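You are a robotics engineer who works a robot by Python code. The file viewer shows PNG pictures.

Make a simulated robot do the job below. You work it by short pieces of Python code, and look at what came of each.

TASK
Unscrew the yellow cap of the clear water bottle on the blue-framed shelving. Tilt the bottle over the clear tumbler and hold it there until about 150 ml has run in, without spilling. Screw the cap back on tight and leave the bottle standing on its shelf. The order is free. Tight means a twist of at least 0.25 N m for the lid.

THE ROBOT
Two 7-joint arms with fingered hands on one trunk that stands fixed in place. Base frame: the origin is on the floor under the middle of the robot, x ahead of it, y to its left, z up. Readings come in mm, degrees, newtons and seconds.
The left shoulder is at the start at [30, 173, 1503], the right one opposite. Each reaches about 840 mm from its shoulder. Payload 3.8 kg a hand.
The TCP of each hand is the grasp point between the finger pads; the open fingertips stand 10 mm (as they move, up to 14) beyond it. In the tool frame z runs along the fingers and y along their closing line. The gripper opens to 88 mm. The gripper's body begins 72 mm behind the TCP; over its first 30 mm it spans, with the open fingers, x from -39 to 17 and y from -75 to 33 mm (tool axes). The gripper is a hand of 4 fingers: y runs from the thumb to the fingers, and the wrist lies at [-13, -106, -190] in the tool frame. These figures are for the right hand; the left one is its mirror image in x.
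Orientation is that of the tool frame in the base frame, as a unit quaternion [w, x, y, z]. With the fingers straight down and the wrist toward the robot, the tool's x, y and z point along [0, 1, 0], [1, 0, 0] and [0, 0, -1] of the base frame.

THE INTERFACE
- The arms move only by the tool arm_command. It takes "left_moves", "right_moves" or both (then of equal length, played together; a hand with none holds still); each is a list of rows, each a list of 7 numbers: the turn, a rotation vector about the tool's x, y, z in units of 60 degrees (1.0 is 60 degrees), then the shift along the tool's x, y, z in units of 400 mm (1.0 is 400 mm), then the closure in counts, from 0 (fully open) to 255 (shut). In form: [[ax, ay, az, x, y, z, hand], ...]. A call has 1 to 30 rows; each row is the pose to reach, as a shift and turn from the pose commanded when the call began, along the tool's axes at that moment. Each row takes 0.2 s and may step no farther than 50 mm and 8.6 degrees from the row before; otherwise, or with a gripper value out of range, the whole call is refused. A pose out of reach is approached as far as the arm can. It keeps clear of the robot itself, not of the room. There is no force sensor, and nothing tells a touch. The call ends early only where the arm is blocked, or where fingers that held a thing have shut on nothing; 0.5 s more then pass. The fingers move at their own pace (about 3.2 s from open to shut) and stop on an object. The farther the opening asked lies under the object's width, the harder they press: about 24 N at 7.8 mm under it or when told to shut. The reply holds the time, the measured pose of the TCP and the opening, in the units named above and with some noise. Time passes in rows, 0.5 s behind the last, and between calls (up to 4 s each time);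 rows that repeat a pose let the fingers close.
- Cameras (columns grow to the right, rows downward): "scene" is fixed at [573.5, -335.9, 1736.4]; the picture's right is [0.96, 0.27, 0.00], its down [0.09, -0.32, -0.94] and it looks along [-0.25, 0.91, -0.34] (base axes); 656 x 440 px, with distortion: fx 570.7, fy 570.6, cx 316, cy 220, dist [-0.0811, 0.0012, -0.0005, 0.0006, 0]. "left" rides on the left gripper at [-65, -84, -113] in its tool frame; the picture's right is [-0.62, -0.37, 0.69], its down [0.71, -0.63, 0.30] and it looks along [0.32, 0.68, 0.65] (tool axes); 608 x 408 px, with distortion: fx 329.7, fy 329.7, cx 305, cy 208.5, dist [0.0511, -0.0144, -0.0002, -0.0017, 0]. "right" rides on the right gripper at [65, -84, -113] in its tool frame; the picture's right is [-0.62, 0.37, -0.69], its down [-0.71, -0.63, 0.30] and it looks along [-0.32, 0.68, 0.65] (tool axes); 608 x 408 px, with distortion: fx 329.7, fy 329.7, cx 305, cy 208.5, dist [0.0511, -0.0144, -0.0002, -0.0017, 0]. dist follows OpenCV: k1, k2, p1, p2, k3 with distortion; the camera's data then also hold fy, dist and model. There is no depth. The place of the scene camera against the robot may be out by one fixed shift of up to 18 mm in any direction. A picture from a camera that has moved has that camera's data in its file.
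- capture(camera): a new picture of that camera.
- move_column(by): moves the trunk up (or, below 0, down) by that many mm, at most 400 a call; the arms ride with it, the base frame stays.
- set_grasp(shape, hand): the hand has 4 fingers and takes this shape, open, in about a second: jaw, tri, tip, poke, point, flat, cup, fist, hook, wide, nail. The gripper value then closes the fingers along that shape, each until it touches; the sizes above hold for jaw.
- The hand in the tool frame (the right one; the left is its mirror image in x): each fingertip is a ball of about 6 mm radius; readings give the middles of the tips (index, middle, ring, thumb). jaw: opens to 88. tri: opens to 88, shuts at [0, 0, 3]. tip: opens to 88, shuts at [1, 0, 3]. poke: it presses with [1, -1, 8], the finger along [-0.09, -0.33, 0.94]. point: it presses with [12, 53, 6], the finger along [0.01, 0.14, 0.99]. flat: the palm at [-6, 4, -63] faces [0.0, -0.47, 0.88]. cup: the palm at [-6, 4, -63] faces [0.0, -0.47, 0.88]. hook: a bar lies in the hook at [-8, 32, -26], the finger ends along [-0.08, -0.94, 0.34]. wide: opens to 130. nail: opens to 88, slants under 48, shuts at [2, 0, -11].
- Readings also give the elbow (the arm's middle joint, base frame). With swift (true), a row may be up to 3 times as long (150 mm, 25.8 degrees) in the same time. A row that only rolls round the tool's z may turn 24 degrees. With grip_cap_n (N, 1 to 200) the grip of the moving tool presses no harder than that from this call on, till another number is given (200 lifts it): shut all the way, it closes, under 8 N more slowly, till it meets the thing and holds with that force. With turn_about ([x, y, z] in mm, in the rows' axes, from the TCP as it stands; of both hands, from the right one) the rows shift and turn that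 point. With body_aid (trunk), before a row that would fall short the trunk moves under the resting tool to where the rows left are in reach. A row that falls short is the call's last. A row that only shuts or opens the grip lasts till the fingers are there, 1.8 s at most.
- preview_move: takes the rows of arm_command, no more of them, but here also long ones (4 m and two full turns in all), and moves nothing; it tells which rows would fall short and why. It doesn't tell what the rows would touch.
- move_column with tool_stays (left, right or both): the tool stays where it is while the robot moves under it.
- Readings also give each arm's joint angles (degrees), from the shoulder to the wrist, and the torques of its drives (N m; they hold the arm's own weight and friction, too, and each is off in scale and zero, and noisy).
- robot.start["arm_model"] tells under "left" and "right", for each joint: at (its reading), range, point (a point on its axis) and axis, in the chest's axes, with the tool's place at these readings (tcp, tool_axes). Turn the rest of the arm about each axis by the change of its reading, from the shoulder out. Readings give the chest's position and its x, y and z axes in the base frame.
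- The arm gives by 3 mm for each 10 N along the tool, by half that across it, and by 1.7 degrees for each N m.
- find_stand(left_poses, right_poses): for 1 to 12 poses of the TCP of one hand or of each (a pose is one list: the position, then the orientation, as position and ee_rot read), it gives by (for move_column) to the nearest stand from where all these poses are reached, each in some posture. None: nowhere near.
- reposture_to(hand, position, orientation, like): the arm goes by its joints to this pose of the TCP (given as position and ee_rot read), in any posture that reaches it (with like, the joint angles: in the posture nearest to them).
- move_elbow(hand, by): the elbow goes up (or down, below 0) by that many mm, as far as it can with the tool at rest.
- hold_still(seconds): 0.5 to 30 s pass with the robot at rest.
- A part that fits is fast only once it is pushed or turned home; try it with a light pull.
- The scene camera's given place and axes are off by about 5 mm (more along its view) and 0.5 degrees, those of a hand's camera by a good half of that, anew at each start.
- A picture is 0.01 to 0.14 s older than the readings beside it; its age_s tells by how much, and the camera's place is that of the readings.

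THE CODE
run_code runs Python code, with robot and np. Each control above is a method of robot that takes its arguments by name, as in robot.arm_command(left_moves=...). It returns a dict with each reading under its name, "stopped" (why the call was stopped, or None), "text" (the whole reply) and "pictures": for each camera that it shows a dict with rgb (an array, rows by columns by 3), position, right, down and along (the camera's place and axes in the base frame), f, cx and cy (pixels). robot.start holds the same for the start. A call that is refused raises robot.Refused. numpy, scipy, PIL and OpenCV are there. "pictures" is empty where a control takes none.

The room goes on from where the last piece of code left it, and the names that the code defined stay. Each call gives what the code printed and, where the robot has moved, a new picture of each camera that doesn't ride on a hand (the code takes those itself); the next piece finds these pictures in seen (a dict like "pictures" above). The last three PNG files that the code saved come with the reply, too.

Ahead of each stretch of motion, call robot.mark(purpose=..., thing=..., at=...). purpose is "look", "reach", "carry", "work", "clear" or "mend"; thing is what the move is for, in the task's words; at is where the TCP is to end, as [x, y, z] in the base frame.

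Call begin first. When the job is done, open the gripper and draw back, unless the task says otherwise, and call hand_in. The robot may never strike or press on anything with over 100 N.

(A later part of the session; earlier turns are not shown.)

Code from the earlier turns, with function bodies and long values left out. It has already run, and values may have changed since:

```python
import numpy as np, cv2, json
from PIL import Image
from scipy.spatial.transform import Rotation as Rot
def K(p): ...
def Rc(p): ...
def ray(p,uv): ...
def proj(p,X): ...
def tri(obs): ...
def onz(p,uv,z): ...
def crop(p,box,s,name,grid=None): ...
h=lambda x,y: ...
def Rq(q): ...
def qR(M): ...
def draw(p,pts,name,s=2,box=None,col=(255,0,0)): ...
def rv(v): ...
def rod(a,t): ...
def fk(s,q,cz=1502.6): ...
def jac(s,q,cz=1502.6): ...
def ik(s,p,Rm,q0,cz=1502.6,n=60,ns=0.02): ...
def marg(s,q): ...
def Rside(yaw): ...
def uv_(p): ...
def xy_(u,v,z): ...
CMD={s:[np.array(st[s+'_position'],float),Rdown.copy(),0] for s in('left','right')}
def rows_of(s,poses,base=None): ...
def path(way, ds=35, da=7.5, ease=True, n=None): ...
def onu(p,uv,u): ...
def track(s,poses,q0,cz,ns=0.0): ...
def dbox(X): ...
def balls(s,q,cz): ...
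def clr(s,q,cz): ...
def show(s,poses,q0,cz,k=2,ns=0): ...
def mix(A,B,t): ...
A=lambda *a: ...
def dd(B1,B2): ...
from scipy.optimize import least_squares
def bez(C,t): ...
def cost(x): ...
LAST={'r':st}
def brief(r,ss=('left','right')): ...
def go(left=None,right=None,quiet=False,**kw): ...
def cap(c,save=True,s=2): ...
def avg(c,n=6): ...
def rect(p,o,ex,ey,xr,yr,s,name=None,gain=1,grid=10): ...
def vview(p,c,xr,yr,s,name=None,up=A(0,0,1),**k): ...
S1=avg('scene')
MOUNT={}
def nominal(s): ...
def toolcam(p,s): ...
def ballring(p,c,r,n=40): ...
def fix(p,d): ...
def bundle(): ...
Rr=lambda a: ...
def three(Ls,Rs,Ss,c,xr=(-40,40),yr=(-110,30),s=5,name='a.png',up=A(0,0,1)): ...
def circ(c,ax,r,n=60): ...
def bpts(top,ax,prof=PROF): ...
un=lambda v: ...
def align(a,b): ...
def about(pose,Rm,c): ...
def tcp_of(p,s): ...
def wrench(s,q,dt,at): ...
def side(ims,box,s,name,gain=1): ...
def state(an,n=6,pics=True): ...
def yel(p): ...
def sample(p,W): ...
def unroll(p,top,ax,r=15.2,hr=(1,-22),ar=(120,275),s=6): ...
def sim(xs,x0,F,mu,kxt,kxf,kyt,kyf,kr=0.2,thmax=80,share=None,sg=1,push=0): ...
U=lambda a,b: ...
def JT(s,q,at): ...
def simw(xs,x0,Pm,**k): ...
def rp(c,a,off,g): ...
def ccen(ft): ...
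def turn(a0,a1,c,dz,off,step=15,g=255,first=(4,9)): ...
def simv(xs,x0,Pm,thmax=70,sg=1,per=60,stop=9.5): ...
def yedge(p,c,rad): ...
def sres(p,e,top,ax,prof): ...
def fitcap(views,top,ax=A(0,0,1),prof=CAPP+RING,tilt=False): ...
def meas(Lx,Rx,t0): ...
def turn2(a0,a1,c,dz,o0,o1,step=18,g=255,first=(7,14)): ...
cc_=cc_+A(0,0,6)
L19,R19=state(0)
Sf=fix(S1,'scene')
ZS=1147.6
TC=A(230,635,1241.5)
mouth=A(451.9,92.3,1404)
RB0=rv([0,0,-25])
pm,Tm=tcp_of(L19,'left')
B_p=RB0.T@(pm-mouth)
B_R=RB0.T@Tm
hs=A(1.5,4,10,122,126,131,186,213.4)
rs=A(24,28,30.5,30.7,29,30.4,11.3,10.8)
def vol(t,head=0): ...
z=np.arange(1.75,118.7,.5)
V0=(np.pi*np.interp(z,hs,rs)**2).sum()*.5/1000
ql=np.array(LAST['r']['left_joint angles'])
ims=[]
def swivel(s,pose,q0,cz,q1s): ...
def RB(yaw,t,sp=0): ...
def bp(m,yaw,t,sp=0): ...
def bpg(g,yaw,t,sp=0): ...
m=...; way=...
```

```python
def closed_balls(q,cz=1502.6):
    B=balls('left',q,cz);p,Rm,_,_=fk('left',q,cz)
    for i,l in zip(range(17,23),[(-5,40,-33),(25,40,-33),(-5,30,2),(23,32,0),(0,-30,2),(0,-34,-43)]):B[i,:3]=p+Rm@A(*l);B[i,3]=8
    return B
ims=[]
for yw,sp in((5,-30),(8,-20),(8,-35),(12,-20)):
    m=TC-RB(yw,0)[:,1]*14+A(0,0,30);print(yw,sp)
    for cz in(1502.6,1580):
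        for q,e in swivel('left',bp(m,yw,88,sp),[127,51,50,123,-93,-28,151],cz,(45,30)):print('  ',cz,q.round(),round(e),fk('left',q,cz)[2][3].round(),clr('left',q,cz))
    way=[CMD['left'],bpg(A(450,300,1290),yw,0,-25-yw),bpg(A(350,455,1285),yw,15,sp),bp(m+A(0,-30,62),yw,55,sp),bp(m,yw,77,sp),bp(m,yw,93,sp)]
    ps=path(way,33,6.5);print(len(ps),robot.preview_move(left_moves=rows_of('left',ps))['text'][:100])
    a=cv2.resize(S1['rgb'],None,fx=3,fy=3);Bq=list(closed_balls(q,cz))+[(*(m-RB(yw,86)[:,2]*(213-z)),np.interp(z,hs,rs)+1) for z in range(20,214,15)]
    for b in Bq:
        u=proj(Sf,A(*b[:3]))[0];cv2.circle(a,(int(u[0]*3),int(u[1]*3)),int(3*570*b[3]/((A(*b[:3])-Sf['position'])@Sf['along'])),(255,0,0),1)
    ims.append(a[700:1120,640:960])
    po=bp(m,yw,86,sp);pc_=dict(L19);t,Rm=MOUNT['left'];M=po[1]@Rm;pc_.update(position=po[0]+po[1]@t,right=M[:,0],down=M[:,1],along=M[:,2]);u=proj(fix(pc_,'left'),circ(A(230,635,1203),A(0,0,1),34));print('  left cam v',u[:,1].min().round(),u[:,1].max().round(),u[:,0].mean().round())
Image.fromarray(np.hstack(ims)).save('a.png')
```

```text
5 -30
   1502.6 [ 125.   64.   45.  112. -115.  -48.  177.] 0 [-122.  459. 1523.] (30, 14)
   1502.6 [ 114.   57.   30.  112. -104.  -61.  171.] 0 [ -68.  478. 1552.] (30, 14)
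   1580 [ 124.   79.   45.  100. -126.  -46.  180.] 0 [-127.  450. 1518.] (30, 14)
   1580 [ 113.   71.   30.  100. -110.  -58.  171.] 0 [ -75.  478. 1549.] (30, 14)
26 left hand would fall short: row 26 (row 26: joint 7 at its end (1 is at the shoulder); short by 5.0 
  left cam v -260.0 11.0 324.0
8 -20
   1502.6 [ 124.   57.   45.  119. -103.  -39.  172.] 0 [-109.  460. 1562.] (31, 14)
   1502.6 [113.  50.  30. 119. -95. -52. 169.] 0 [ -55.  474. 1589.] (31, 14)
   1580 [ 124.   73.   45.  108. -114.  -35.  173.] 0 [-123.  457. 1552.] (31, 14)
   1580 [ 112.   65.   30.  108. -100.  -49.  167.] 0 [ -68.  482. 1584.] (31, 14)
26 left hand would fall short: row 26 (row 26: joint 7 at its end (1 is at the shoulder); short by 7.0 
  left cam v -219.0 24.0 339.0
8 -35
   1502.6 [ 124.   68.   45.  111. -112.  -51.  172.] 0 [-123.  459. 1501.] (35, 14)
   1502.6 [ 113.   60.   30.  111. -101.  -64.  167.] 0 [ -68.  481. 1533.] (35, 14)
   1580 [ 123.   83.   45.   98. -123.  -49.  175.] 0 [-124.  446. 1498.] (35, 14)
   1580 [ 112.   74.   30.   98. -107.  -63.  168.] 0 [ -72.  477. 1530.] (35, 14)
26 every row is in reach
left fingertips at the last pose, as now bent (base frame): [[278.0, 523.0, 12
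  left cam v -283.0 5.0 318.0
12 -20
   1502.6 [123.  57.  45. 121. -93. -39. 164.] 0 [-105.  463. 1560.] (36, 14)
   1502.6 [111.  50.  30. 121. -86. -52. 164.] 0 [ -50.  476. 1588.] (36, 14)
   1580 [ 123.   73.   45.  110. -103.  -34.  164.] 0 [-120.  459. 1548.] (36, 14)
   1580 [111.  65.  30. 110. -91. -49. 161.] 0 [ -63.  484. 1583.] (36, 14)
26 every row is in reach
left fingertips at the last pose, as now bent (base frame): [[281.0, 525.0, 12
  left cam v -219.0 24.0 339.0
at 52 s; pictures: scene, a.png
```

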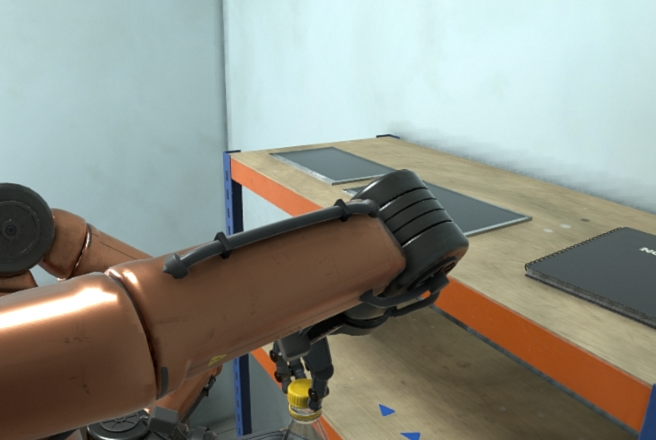

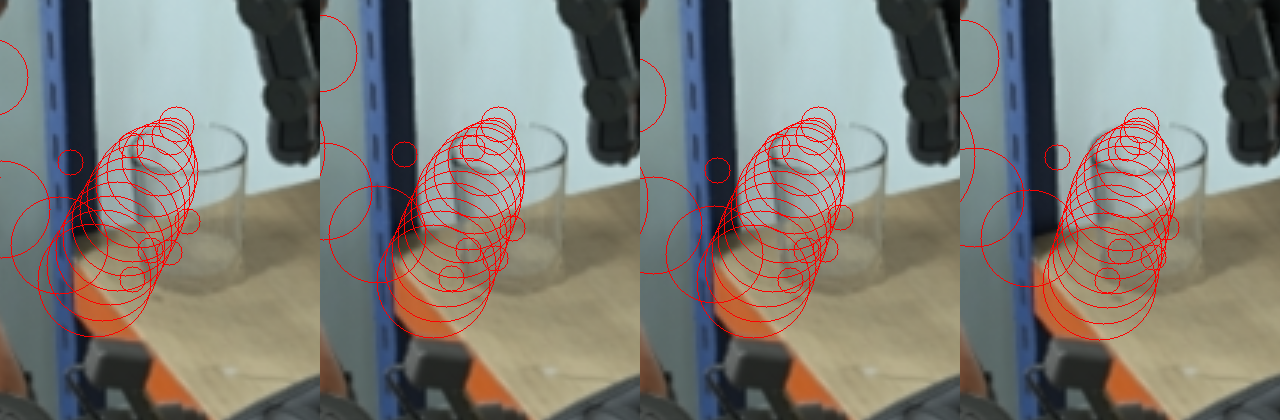

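```python
qr=np.array(LAST['r']['right_joint angles'])
tg=np.array(circ(A(230,635,1280),A(0,0,1),40,8)+circ(A(230,635,1148),A(0,0,1),40,8))
def los(q):
    B=balls('right',q,1502.6);o=Sf['position'];d=tg-o;d/=np.linalg.norm(d,axis=1)[:,None]
    return round((np.linalg.norm(np.cross((B[:,None,:3]-o),d[None]),axis=2)-B[:,3:4]).min())
print(los(qr))
for p,a in [((450,60,1310),140),((440,40,1290),140),((450,60,1280),140),((500,90,1580),130),((510,100,1560),110),((520,100,1480),60),((520,100,1450),30),((520,80,1450),0)]:
    ps=path([CMD['right'],(A(*p),Rr(a),255)]);q,e=track('right',ps,qr,1502.6)[-1];print(p,a,los(q),q.round(),round(e),clr('right',q,1502.6))
```

```text
-42
(450, 60, 1310) 140 5 [ 12.  78.  60.  74. -43.  79. -89.] 0 (119, 12)
(440, 40, 1290) 140 23 [ 17.  78.  59.  79. -44.  77. -90.] 0 (140, 12)
(450, 60, 1280) 140 27 [ 13.  81.  58.  74. -44.  77. -91.] 0 (119, 12)
(500, 90, 1580) 130 52 [-24.  71.  62.   6. -38. 113. -87.] 18 (113, 20)
(510, 100, 1560) 110 40 [ -9.  65.  63.  38. -35.  94. -64.] 0 (90, 20)
(520, 100, 1480) 60 9 [  1.  47.  45.  84. -43.  43.  -8.] 0 (46, 20)
(520, 100, 1450) 30 -18 [-19.  40.  18.  94. -57.  31.  40.] 0 (51, 19)
(520, 80, 1450) 0 -18 [-34.  39.   1.  94. -62.  41.  76.] 0 (76, 19)
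at 52 s; pictures: none, as the robot has not moved
```

```python
YW,SP=10,-25;dirp=RB(YW,0)[:,1]
m=TC-dirp*14+A(0,0,30)
way=[CMD['left'],bpg(A(445,300,1290),YW,0,-35),bpg(A(345,455,1285),YW,15,SP),bp(m-dirp*30+A(0,0,62),YW,55,SP),bp(m,YW,77,SP)]
ps=path(way,28,5.5);T=track('left',ps,ql,1502.6)
def camat(s,po):
    pc_=dict(L19);t,Rm=MOUNT[s];M=po[1]@Rm;pc_.update(position=po[0]+po[1]@t,right=M[:,0],down=M[:,1],along=M[:,2]);return fix(pc_,s)
def mouth_of(po):Rb=po[1]@B_R.T;return po[0]-Rb@B_p,Rb[:,2]
for i,(po,(q,e)) in enumerate(zip(ps,T)):
    u=proj(camat('left',po),circ(TC,A(0,0,1),39));ub=proj(camat('left',po),A(230,635,1150))[0];mo,a=mouth_of(po)
    print(i+1,mo.round(),round(np.degrees(np.arccos(a[2]))),q.round(),round(e),clr('left',q,1502.6),u.min(0).round(),u.max(0).round(),ub.round())
```

```text
1 [ 454.  104. 1404.] 1 [ 61. 104.  47. 134. -37. -98.  -9.] 0 (130, 5) [-249.  -74.] [2024.  993.] [-249.   34.]
2 [ 454.  128. 1404.] 0 [ 65. 101.  47. 135. -37. -95.  -7.] 0 (120, 5) [-248.  -67.] [2487. 1174.] [-242.   45.]
3 [ 453.  156. 1403.] 0 [ 69.  97.  47. 136. -37. -91.  -4.] 0 (108, 5) [-248.  -59.] [3173. 1430.] [-233.   59.]
4 [ 452.  184. 1403.] 0 [ 73.  93.  47. 137. -36. -87.  -1.] 0 (99, 5) [-249.  -51.] [4064. 1744.] [-223.   73.]
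5 [ 451.  212. 1402.] 0 [ 77.  89.  47. 137. -36. -83.   2.] 0 (93, 5) [-251.  -43.] [5239. 2131.] [-213.   87.]
6 [ 450.  240. 1401.] 0 [ 80.  86.  47. 137. -37. -78.   5.] 0 (91, 5) [-256.  -35.] [6814. 2612.] [-204.  102.]
7 [ 448.  268. 1401.] 0 [ 84.  82.  48. 136. -38. -73.   9.] 0 (92, 5) [-262.  -26.] [8969. 3216.] [-195.  118.]
8 [ 445.  295. 1400.] 0 [ 87.  79.  48. 134. -39. -69.  13.] 0 (93, 6) [-271.  -17.] [11987.  3979.] [-188.  134.]
9 [ 440.  326. 1399.] 2 [ 91.  77.  49. 133. -40. -65.  18.] 0 (97, 6) [-299.  -43.] [9672. 3385.] [-265.  119.]
10 [ 429.  356. 1398.] 4 [ 95.  76.  50. 132. -41. -62.  22.] 0 (104, 6) [-313.  -70.] [5093. 1936.] [-337.  101.]
11 [ 415.  384. 1397.] 6 [ 99.  74.  50. 132. -43. -59.  26.] 0 (100, 14) [-318.  -89.] [1971.  844.] [-353.   94.]
12 [ 399.  410. 1396.] 8 [103.  73.  51. 132. -45. -57.  31.] 0 (95, 14) [-321. -101.] [423. 258.] [-322.   97.]
13 [ 381.  436. 1395.] 10 [107.  72.  52. 131. -47. -54.  36.] 0 (92, 14) [-320. -107.] [-140.   10.] [-263.  105.]
14 [ 361.  460. 1394.] 12 [112.  71.  53. 131. -50. -51.  41.] 0 (90, 14) [-311. -106.] [-61.  19.] [-191.  116.]
15 [ 340.  484. 1391.] 15 [116.  71.  53. 130. -52. -49.  46.] 0 (90, 14) [-250.  -95.] [18. 44.] [-114.  121.]
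16 [ 323.  503. 1386.] 21 [120.  71.  55. 130. -55. -44.  54.] 0 (89, 14) [-195. -120.] [63. 40.] [-75. 101.]
17 [ 305.  521. 1381.] 26 [124.  71.  56. 129. -59. -39.  62.] 0 (87, 18) [-127. -135.] [111.  40.] [-33.  84.]
18 [ 287.  538. 1374.] 32 [127.  71.  57. 128. -65. -36.  72.] 2 (82, 18) [ -54. -142.] [157.  43.] [ 9. 69.]
19 [ 271.  552. 1366.] 37 [127.  68.  54. 127. -71. -37.  85.] 7 (78, 18) [  15. -145.] [198.  48.] [47. 56.]
20 [ 256.  566. 1357.] 43 [127.  65.  51. 126. -77. -39.  98.] 4 (72, 18) [  76. -147.] [235.  53.] [81. 43.]
21 [ 245.  578. 1347.] 48 [127.  63.  49. 125. -82. -40. 108.] 2 (68, 18) [ 127. -152.] [267.  56.] [108.  30.]
22 [ 238.  589. 1337.] 53 [127.  63.  48. 123. -86. -40. 118.] 1 (63, 18) [ 166. -164.] [294.  58.] [129.  14.]
23 [ 236.  599. 1325.] 59 [127.  63.  48. 122. -89. -40. 126.] 0 (59, 18) [ 199. -184.] [320.  58.] [146.  -5.]
24 [ 235.  607. 1310.] 64 [126.  63.  47. 120. -92. -40. 135.] 0 (53, 18) [ 238. -205.] [353.  60.] [166. -24.]
25 [ 233.  614. 1294.] 70 [125.  64.  46. 118. -95. -41. 143.] 0 (46, 18) [ 282. -222.] [394.  66.] [190. -43.]
26 [ 233.  619. 1279.] 75 [124.  64.  44. 116. -98. -41. 150.] 0 (41, 18) [ 321. -233.] [439.  74.] [213. -57.]
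27 [ 232.  621. 1272.] 77 [123.  64.  44. 115. -99. -42. 153.] 0 (38, 18) [ 341. -237.] [467.  80.] [227. -64.]
at 52 s; pictures: none, as the robot has not moved
```

```python
pl_=path(way[:4],28,5.5);pl_=[tuple(CMD['left'])]*2+pl_
p0=CMD['right'][0];up=(p0+A(0,0,24),Rr(140),255);WAIT=(A(440,40,1285),Rr(140),255)
pr=[(p0+A(0,0,9),Rr(140),255),(p0+A(0,0,21),Rr(140),255)]+[up]*6
pr+=path([up,WAIT],n=12);pr+=[WAIT]*(len(pl_)-len(pr))
TL_=track('left',pl_,ql,1502.6);TR_=track('right',pr,qr,1502.6)
print(len(pl_),[dd(balls('left',a[0],1502.6),balls('right',b[0],1502.6)) for a,b in zip(TL_,TR_)])
t=robot.preview_move(left_moves=rows_of('left',pl_),right_moves=rows_of('right',pr))['text'];print(t[:100])
if t.startswith('every'):
    robot.mark(purpose='carry',thing='clear water bottle',at=[float(v) for v in way[-1][0]])
    r=go(left=pl_,right=pr)
    L20,R20=state(0,8);S20=avg('scene',8);cap('left');cap('right');crop(S20,(200,210,330,350),7,'a.png',10)
```

```text
25 [76, 81, 76, 67, 62, 66, 77, 93, 108, 127, 150, 178, 198, 220, 231, 231, 231, 231, 231, 231, 231, 231, 231, 231, 231]
every row is in reach
left fingertips at the last pose, as now bent (base frame): [[279.0, 524.0, 12
stopped None clock 57.8 chest [0.4, 0.5, 1502.8]
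left [267.5, 503.3, 1270.7] err [ 0.6  1.9 -5.1] [-0.4 -0.1 -0. ] w 43.4 q [116.7, 56.0, 35.2, 122.1, -82.5, -52.2, 122.4] elb [-79.3, 474.1, 1560.9] tq [1.29, -12.63, 4.1, 1.42, -0.25, -1.45, -0.02]
right [438.8, 40.7, 1282.6] err [-1.2  0.7 -2.4] [ 0.  -0.1 -0.2] w 19.6 q [17.1, 78.3, 58.5, 79.7, -44.6, 75.9, -89.9] elb [347.3, -250.5, 1523.8] tq [-4.83, -13.68, 6.18, -1.24, 0.51, 0.12, 0.04]
L [ 266.39  502.11 1270.42] [-0.37 -0.16  0.11] [[-5.2, 29.7, 2.5], [8.2, 30.6, 3.2], [22.9, 32.1, -0.1], [1.0, -28.9, 2.2]] [1.29, -12.63, 4.1, 1.42, -0.25, -1.45, -0.02]
R [ 437.96   41.65 1284.52] [ 0.11  0.06 -0.15] [[4.9, 17.0, 4.4], [-9.1, 16.8, 2.7], [-22.9, 10.9, 0.0], [-0.1, -18.7, 1.3]]
at 58 s; pictures: scene, left.png, right.png, a.png
```

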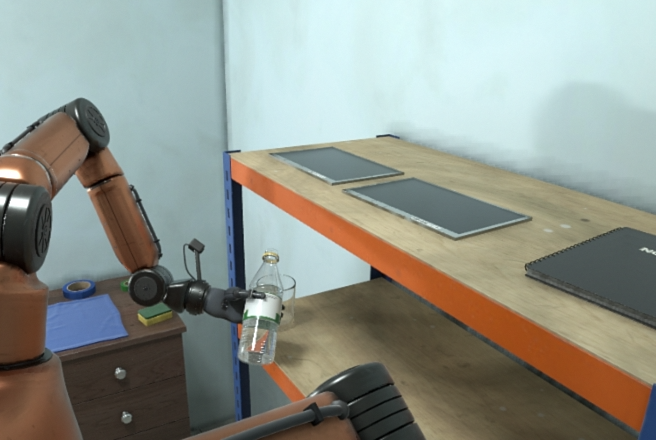

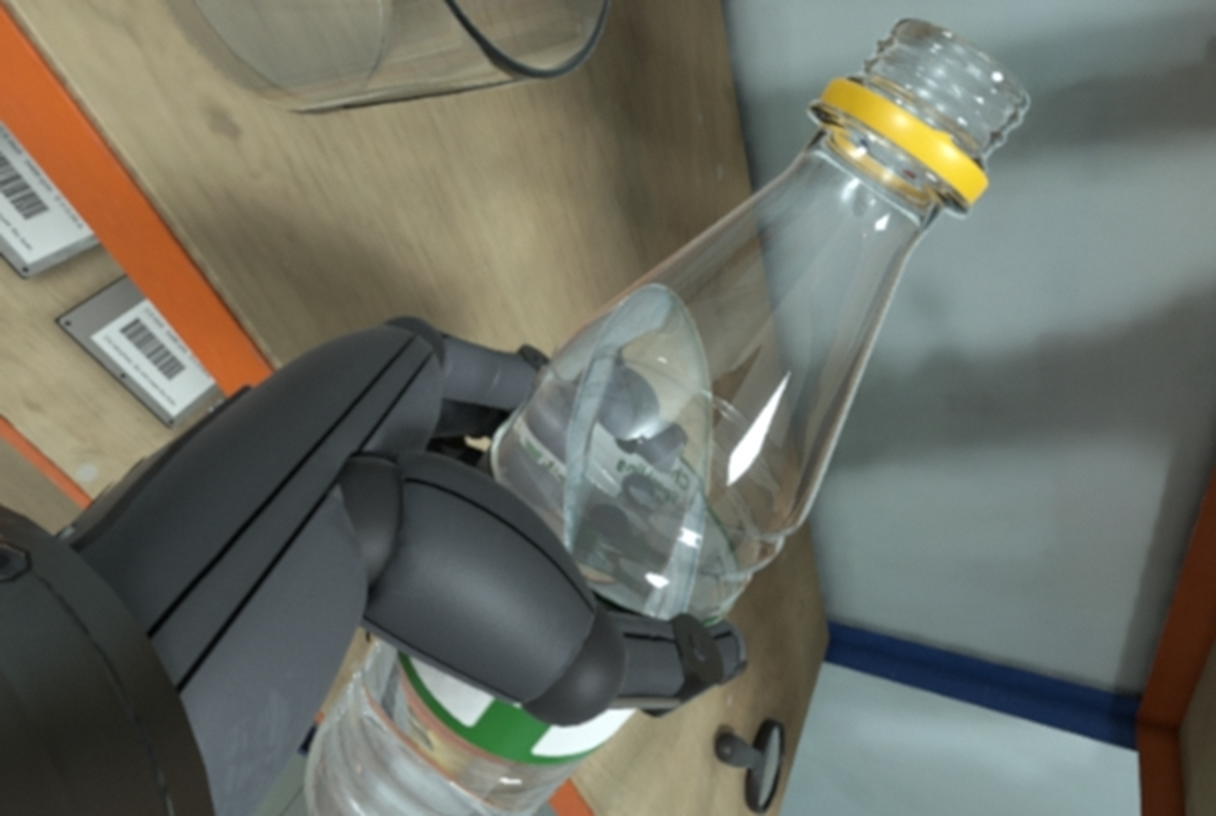

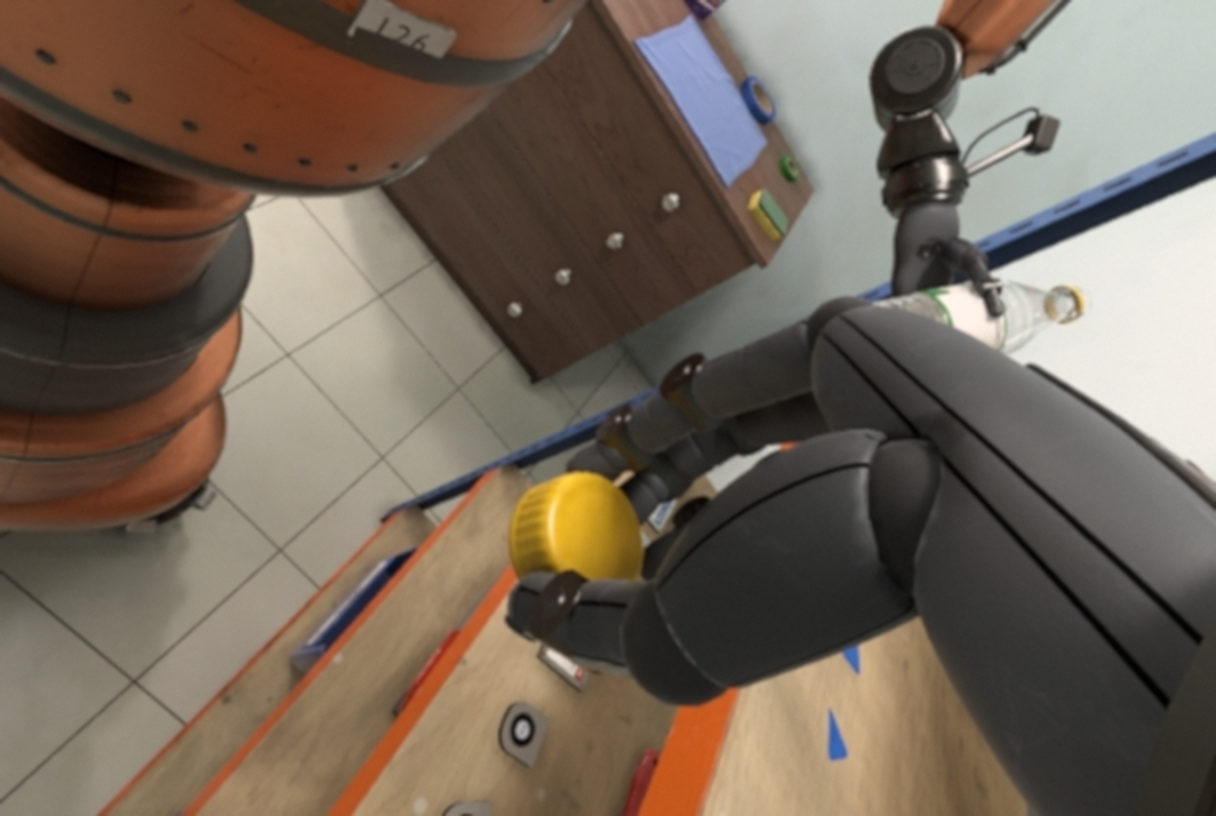

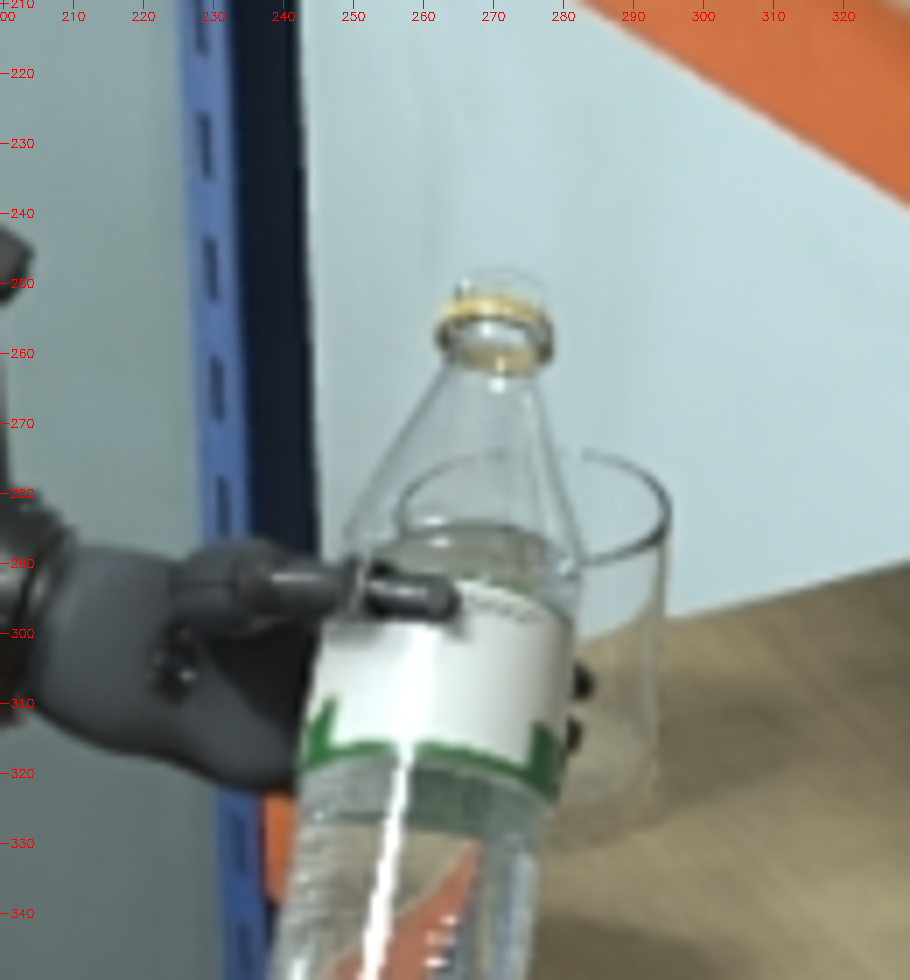

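```python
po=tcp_of(L20,'left');mo,a=mouth_of(po);print(mo,a,np.degrees(np.arccos(a[2])))
print(three(L20,None,S20,mo,yr=(-225,15),s=4,up=a,name='a.png'))
Lf=fix(L20,'left')
rimL=[h(*u) for u in [(453,5),(475,35),(500,60),(520,71),(541,74),(565,69),(585,53),(600,25),(606,3)]]
print([onz(Lf,u,1241).round(1) for u in rimL])
Z=A(0,0,1)
def tumb(c):return circ(c,Z,38,90)+circ(A(c[0],c[1],ZS),Z,34,90)+circ(A(c[0],c[1],1161),Z,32,90)
draw(Lf,tumb(TC),'b.png',5,(80,0,330,90))
vview(Lf,A(230,635,0),(-20,60),(1100,1290),5,'c.png',gain='auto');
```

```text
[ 236.81  592.71 1327.46] [-0.15  0.81  0.57] 55.38806507229265
[array([ 0.4 , -0.48,  0.78]), array([ 0.95,  0.28, -0.16])]
[array([ 212.5,  604.8, 1241. ]), array([ 218.9,  602.8, 1241. ]), array([ 226.6,  602. , 1241. ]), array([ 233.1,  603.2, 1241. ]), array([ 240. ,  606.3, 1241. ]), array([ 248.4,  612. , 1241. ]), array([ 255.4,  619.8, 1241. ]), array([ 260.3,  629.8, 1241. ]), array([ 261.7,  636.3, 1241. ])]
at 58 s; pictures: a.png, b.png, c.png
```

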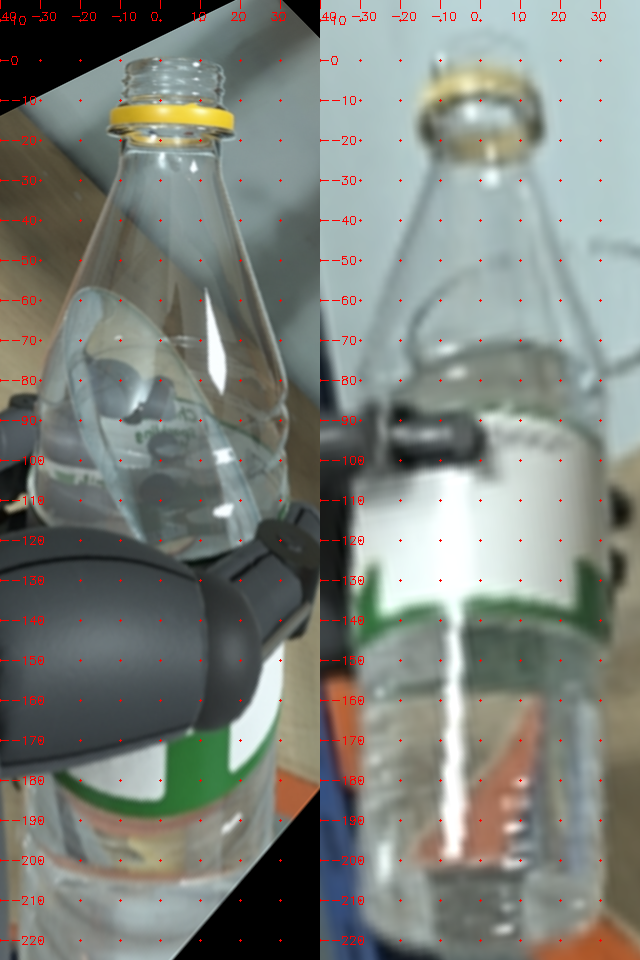

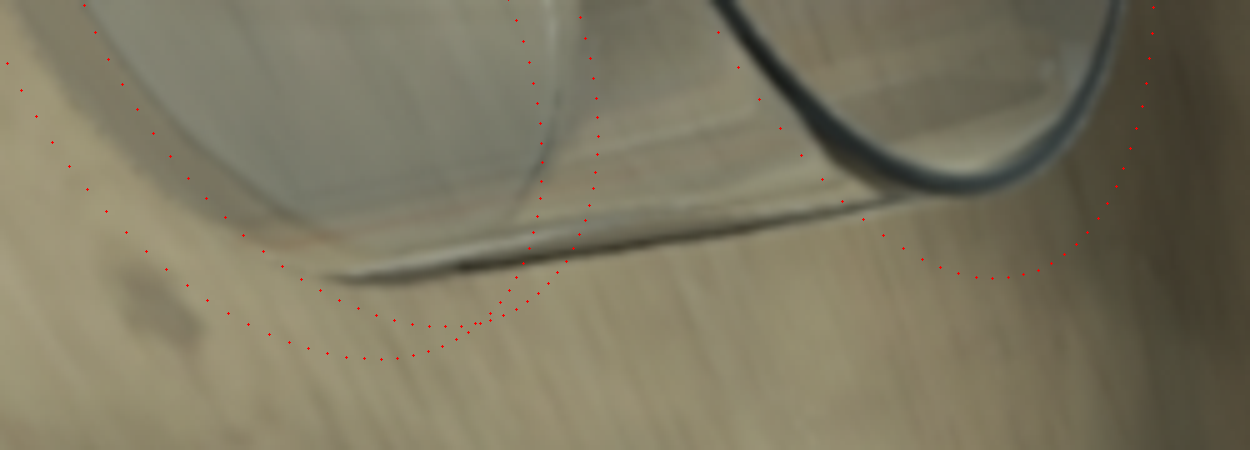

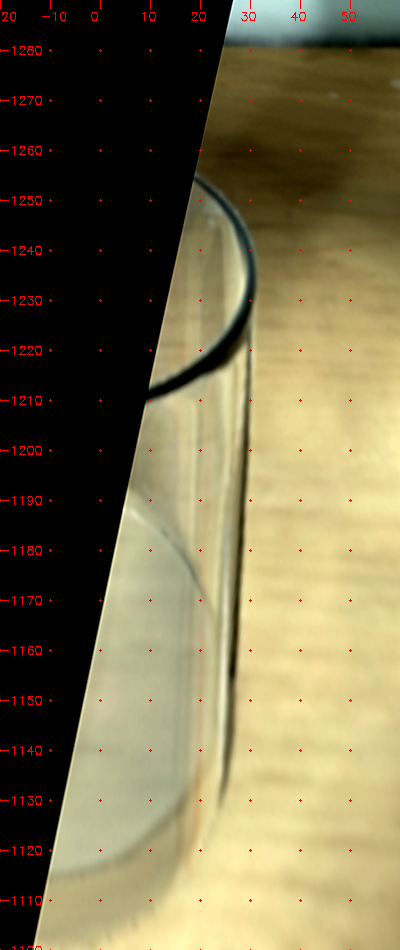

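```python
print('spot',tri([(Lf,(111.8,60.5)),(Sf,(265.3,332))]))
ex=un(np.cross(A(228,636,0)-Sf['position'],Z))
def sv(x,y):return proj(Sf,A(228,636,0)+ex*(x/6-50)+Z*(1270-y/6))[0]
rimS=[sv(*u) for u in [(80,180),(110,125),(170,88),(245,70),(405,72),(470,97),(520,140),(535,182),(510,235),(430,267),(330,279),(200,272),(130,252)]]
bl=lambda x,y:(80+x/5-.5,y/5-.5)
rimL=[bl(*u) for u in [(722,3),(770,65),(830,127),(880,165),(950,185),(1010,172),(1060,135),(1100,65),(1117,5)]]
def fitcirc(views,c0,r0):
    def f(x):return np.array([np.linalg.norm(onz(p,u,x[2])[:2]-x[:2])-x[3] for p,us in views for u in us])
    s=least_squares(f,[*c0,r0]);return s.x,np.std(s.fun)
print('rim',fitcirc([(Sf,rimS),(Lf,rimL)],TC,38))
flS=[sv(*u) for u in [(150,600),(230,560),(330,542),(430,565),(495,630),(450,715),(320,755),(180,735)]]
flL=[bl(*u) for u in [(80,3),(150,90),(220,165),(290,215),(522,190),(548,130),(556,40)]]
print('floor',fitcirc([(Sf,flS),(Lf,flL)],A(228,640,1160),31))
```

```text
spot (array([ 218.96,  598.43, 1147.48]), [0.4, 0.4])
rim (array([ 226.91,  643.16, 1238.11,   38.34]), np.float64(0.7372987012979736))
floor (array([ 226.1 ,  643.82, 1157.45,   31.95]), np.float64(1.0231804630758514))
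at 58 s; pictures: none, as the robot has not moved
```

```python
TC=A(226.7,643.4,1238.1);m=TC-dirp*15+A(0,0,33.5)+A(-1,0,0)
ps=path([CMD['left'],bp(m-dirp*10+A(0,0,28),YW,68,SP),bp(m+A(0,0,4),YW,76,SP)],14,3.2,ease=False)+[bp(m+A(0,0,1.5),YW,77.7,SP),bp(m,YW,78.6,SP),bp(m,YW,79,SP)]
t=robot.preview_move(left_moves=rows_of('left',ps+[bp(m,YW,a,SP) for a in range(81,95,2)]))['text'];print(len(ps),t[:150])
show('left',ps+[bp(m,YW,a,SP) for a in (85,88,91)],LAST['r']['left_joint angles'],1502.6)
robot.mark(purpose='work',thing='clear water bottle',at=[float(v) for v in bp(m,YW,88,SP)[0]])
r=go(left=ps)
L21=avg('left');S21=avg('scene');cap('left');crop(S21,(200,210,330,350),7,'a.png',10)
po=tcp_of(L21,'left');mo,a=mouth_of(po);print(mo,a,np.degrees(np.arccos(a[2])))
print(three(L21,None,S21,mo,yr=(-225,15),s=4,up=a,name='b.png'))
```

```text
10 every row is in reach
left fingertips at the last pose, as now bent (base frame): [[275.0, 531.0, 1253.0], [276.0, 517.0, 1252.0], [274.0, 503.0, 1249
1 [ 265.  506. 1274.] [117.  55.  35. 122. -84. -52. 127.] 0.0 elb [ -79.  473. 1564.] (59, 18)
3 [ 262.  514. 1268.] [117.  56.  35. 119. -87. -52. 136.] 0.0 elb [ -78.  473. 1560.] (52, 18)
5 [ 261.  520. 1262.] [116.  57.  34. 117. -90. -52. 145.] 0.0 elb [ -77.  475. 1555.] (45, 14)
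7 [ 260.  524. 1255.] [115.  58.  33. 114. -93. -52. 153.] 0.0 elb [ -74.  477. 1548.] (36, 14)
9 [ 260.  523. 1256.] [115.  58.  33. 115. -94. -52. 156.] 0.0 elb [ -74.  477. 1549.] (35, 14)
11 [ 260.  522. 1269.] [115.  56.  33. 116. -95. -53. 164.] 0.0 elb [ -72.  476. 1560.] (32, 14)
13 [ 260.  523. 1280.] [115.  53.  32. 117. -96. -55. 170.] 7.6 elb [ -67.  475. 1573.] (29, 14)
stopped None clock 60.0 chest [-1.1, 1.0, 1503.4]
left [259.6, 525.1, 1252.1] err [-0.6  1.9 -5. ] [-0.3 -0.3  0. ] w 43.3 q [111.9, 57.0, 29.0, 113.6, -92.7, -55.8, 156.7] elb [-60.6, 480.7, 1550.3] tq [0.23, -13.67, 3.46, 0.8, -0.16, -1.47, 0.0]
[ 227.35  629.56 1264.99] [-0.17  0.97  0.18] 79.41574863879767
[array([ 0.34, -0.12,  0.93]), array([ 0.94,  0.22, -0.26])]
at 61 s; pictures: scene, left.png, a.png, b.png
```

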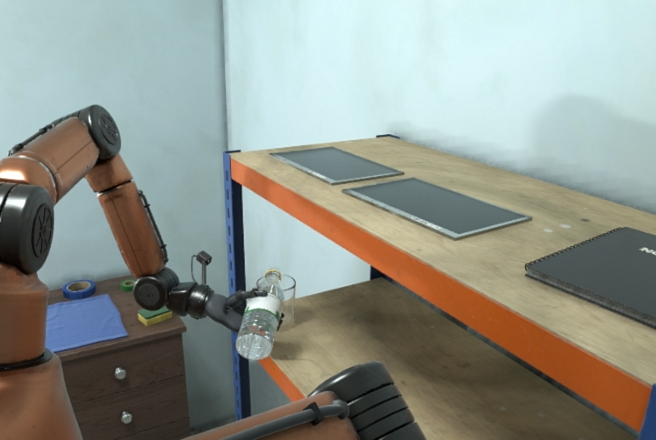

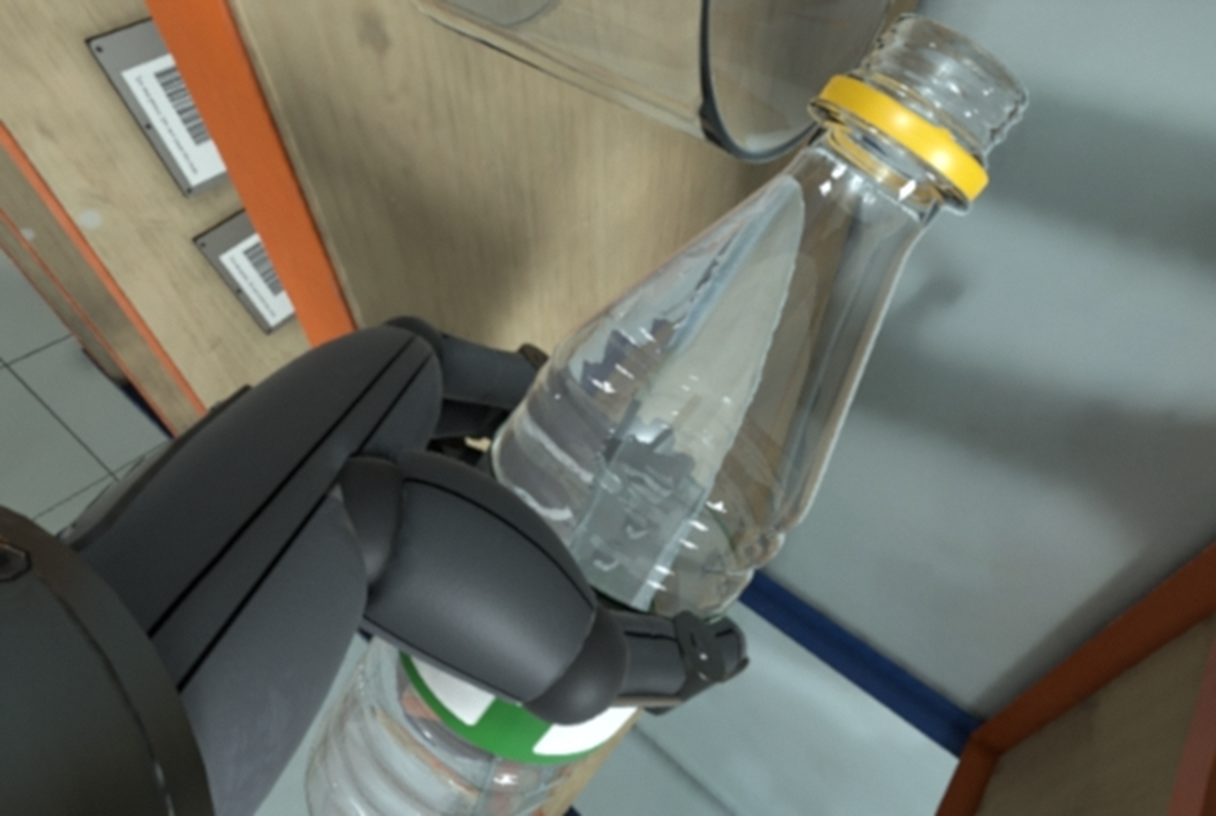

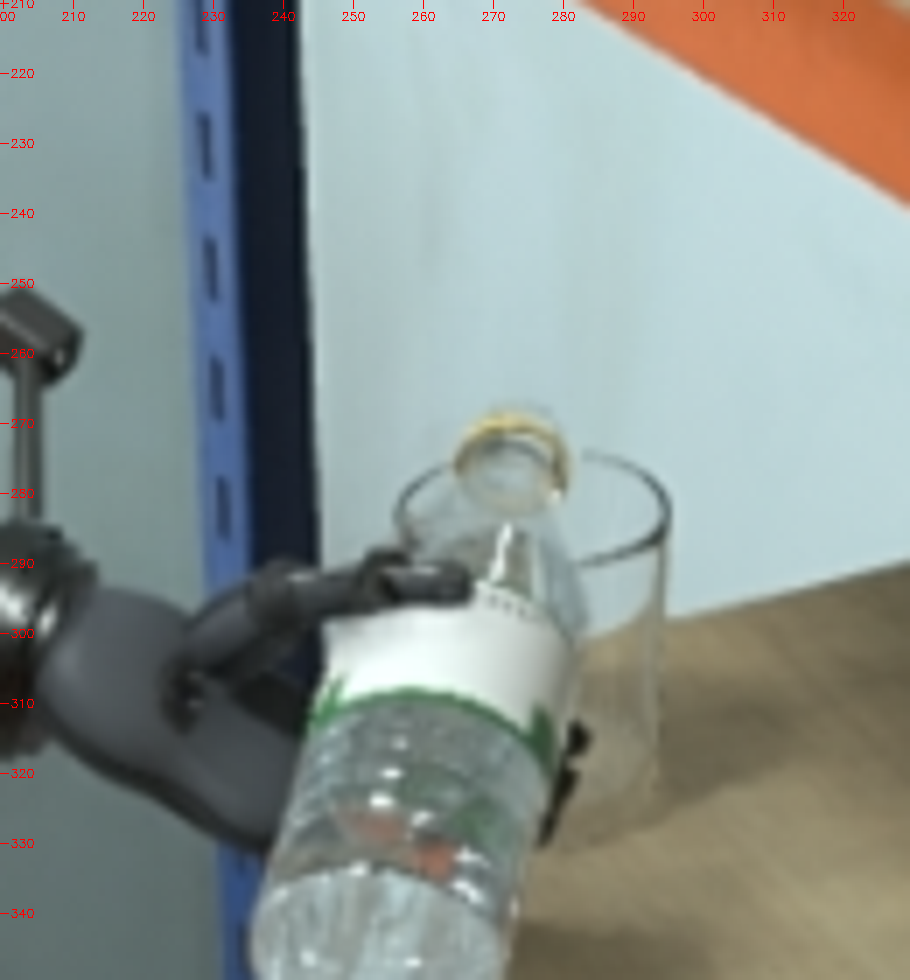

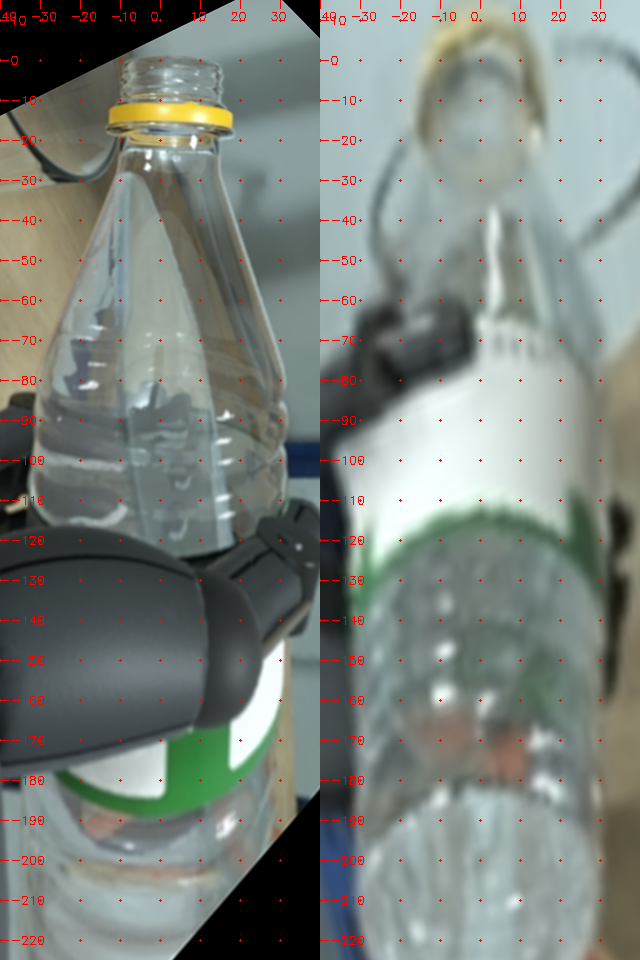

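```python
an=[79.7,80.6,81.5,82.3,83]+list(np.linspace(83.5,87,9))
r=go(left=[bp(m,YW,a,SP) for a in an])
def look(tag='',n=4):
    Lx=avg('left',n);Sx_=avg('scene',n);Image.fromarray(Lx['rgb']).resize((1216,816),Image.LANCZOS).save('left.png')
    a=vview(fix(Sx_,'scene'),A(TC[0],TC[1],0),(-50,50),(1125,1285),5,gain='auto')[0];b=vview(fix(Lx,'left'),A(TC[0],TC[1],0),(-30,60),(1125,1285),5,gain='auto')[0]
    Image.fromarray(np.hstack([a,b])).save('a.png');return Lx,Sx_
L22,S22=look(n=2)
```

```text
stopped None clock 63.5 chest [-1.2, 1.1, 1503.4]
left [258.3, 523.7, 1266.4] err [-2.1  1.4 -6.1] [-0.3 -0.1  0.1] w 43.3 q [112.0, 54.4, 28.7, 115.2, -94.2, -57.0, 166.4] elb [-59.2, 479.7, 1564.1] tq [0.86, -13.41, 3.15, 0.51, -0.2, -1.58, -0.02]
at 64 s; pictures: scene, left.png, a.png
```

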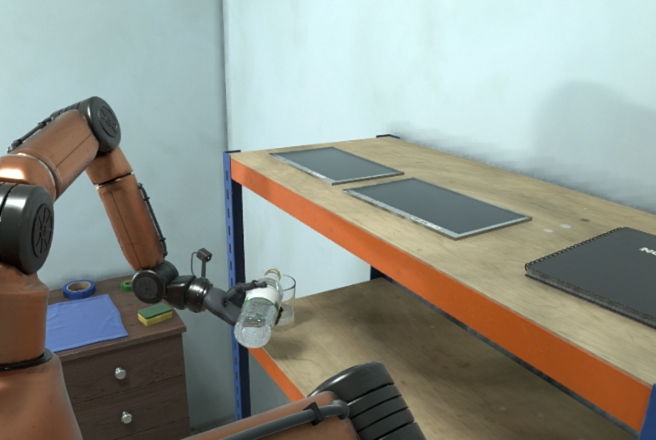

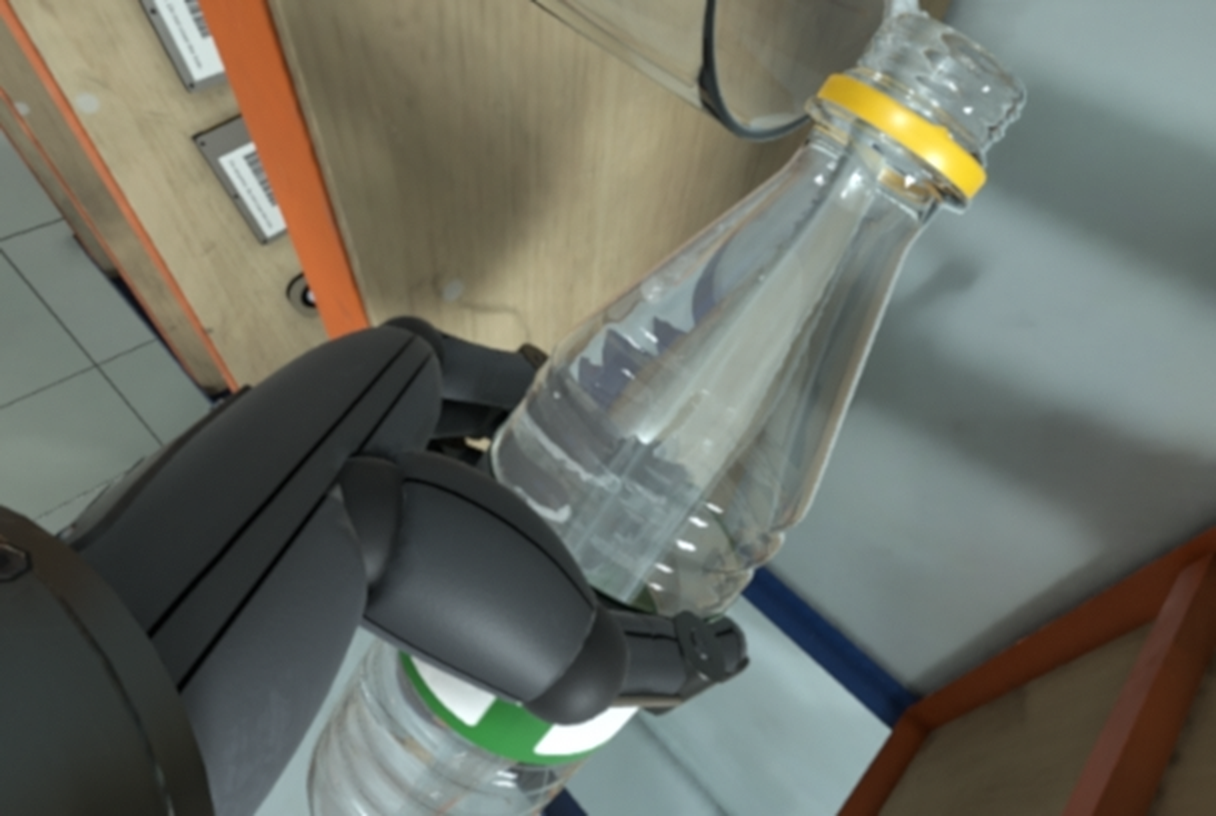

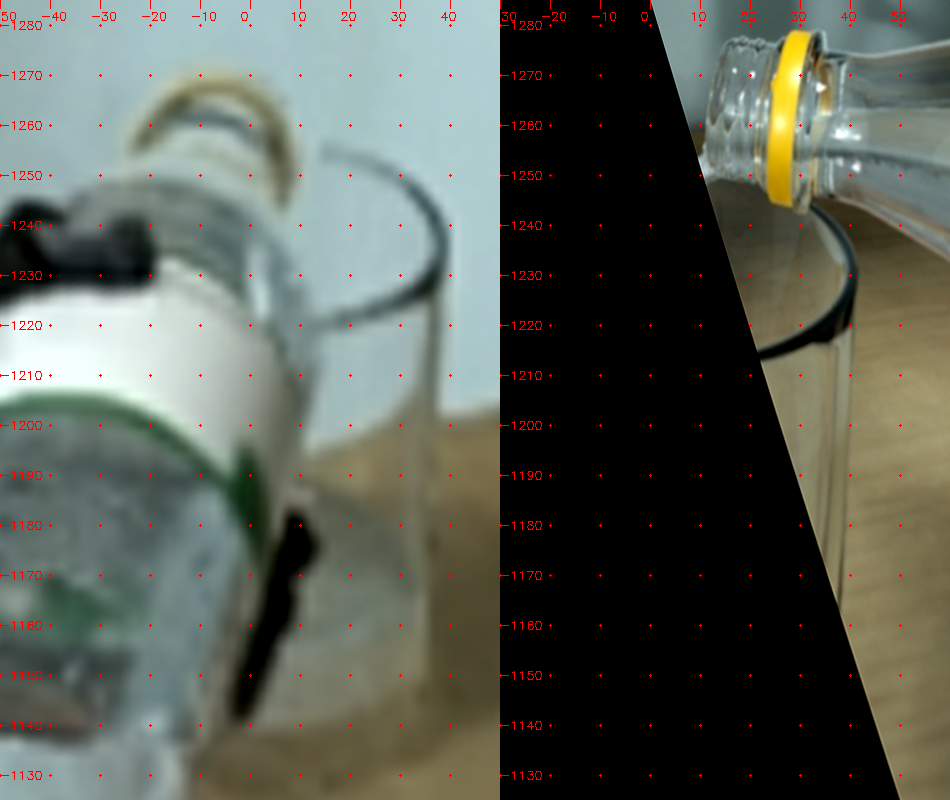

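```python
r=robot.hold_still(seconds=1.5);print(r['clock'])
L23,S23=look(n=2)
def ml(z,z0=1157.5):
    r0=32.6;r1=r0+(37.2-r0)*(z-z0)/(1238-z0);return np.pi*(z-z0)*(r0*r0+r0*r1+r1*r1)/3000
print([(z,round(ml(z))) for z in range(1170,1210,5)])
```

```text
69.4
[(1170, 43), (1175, 60), (1180, 78), (1185, 96), (1190, 115), (1195, 134), (1200, 153), (1205, 172)]
at 70 s; pictures: scene, left.png, a.png
```

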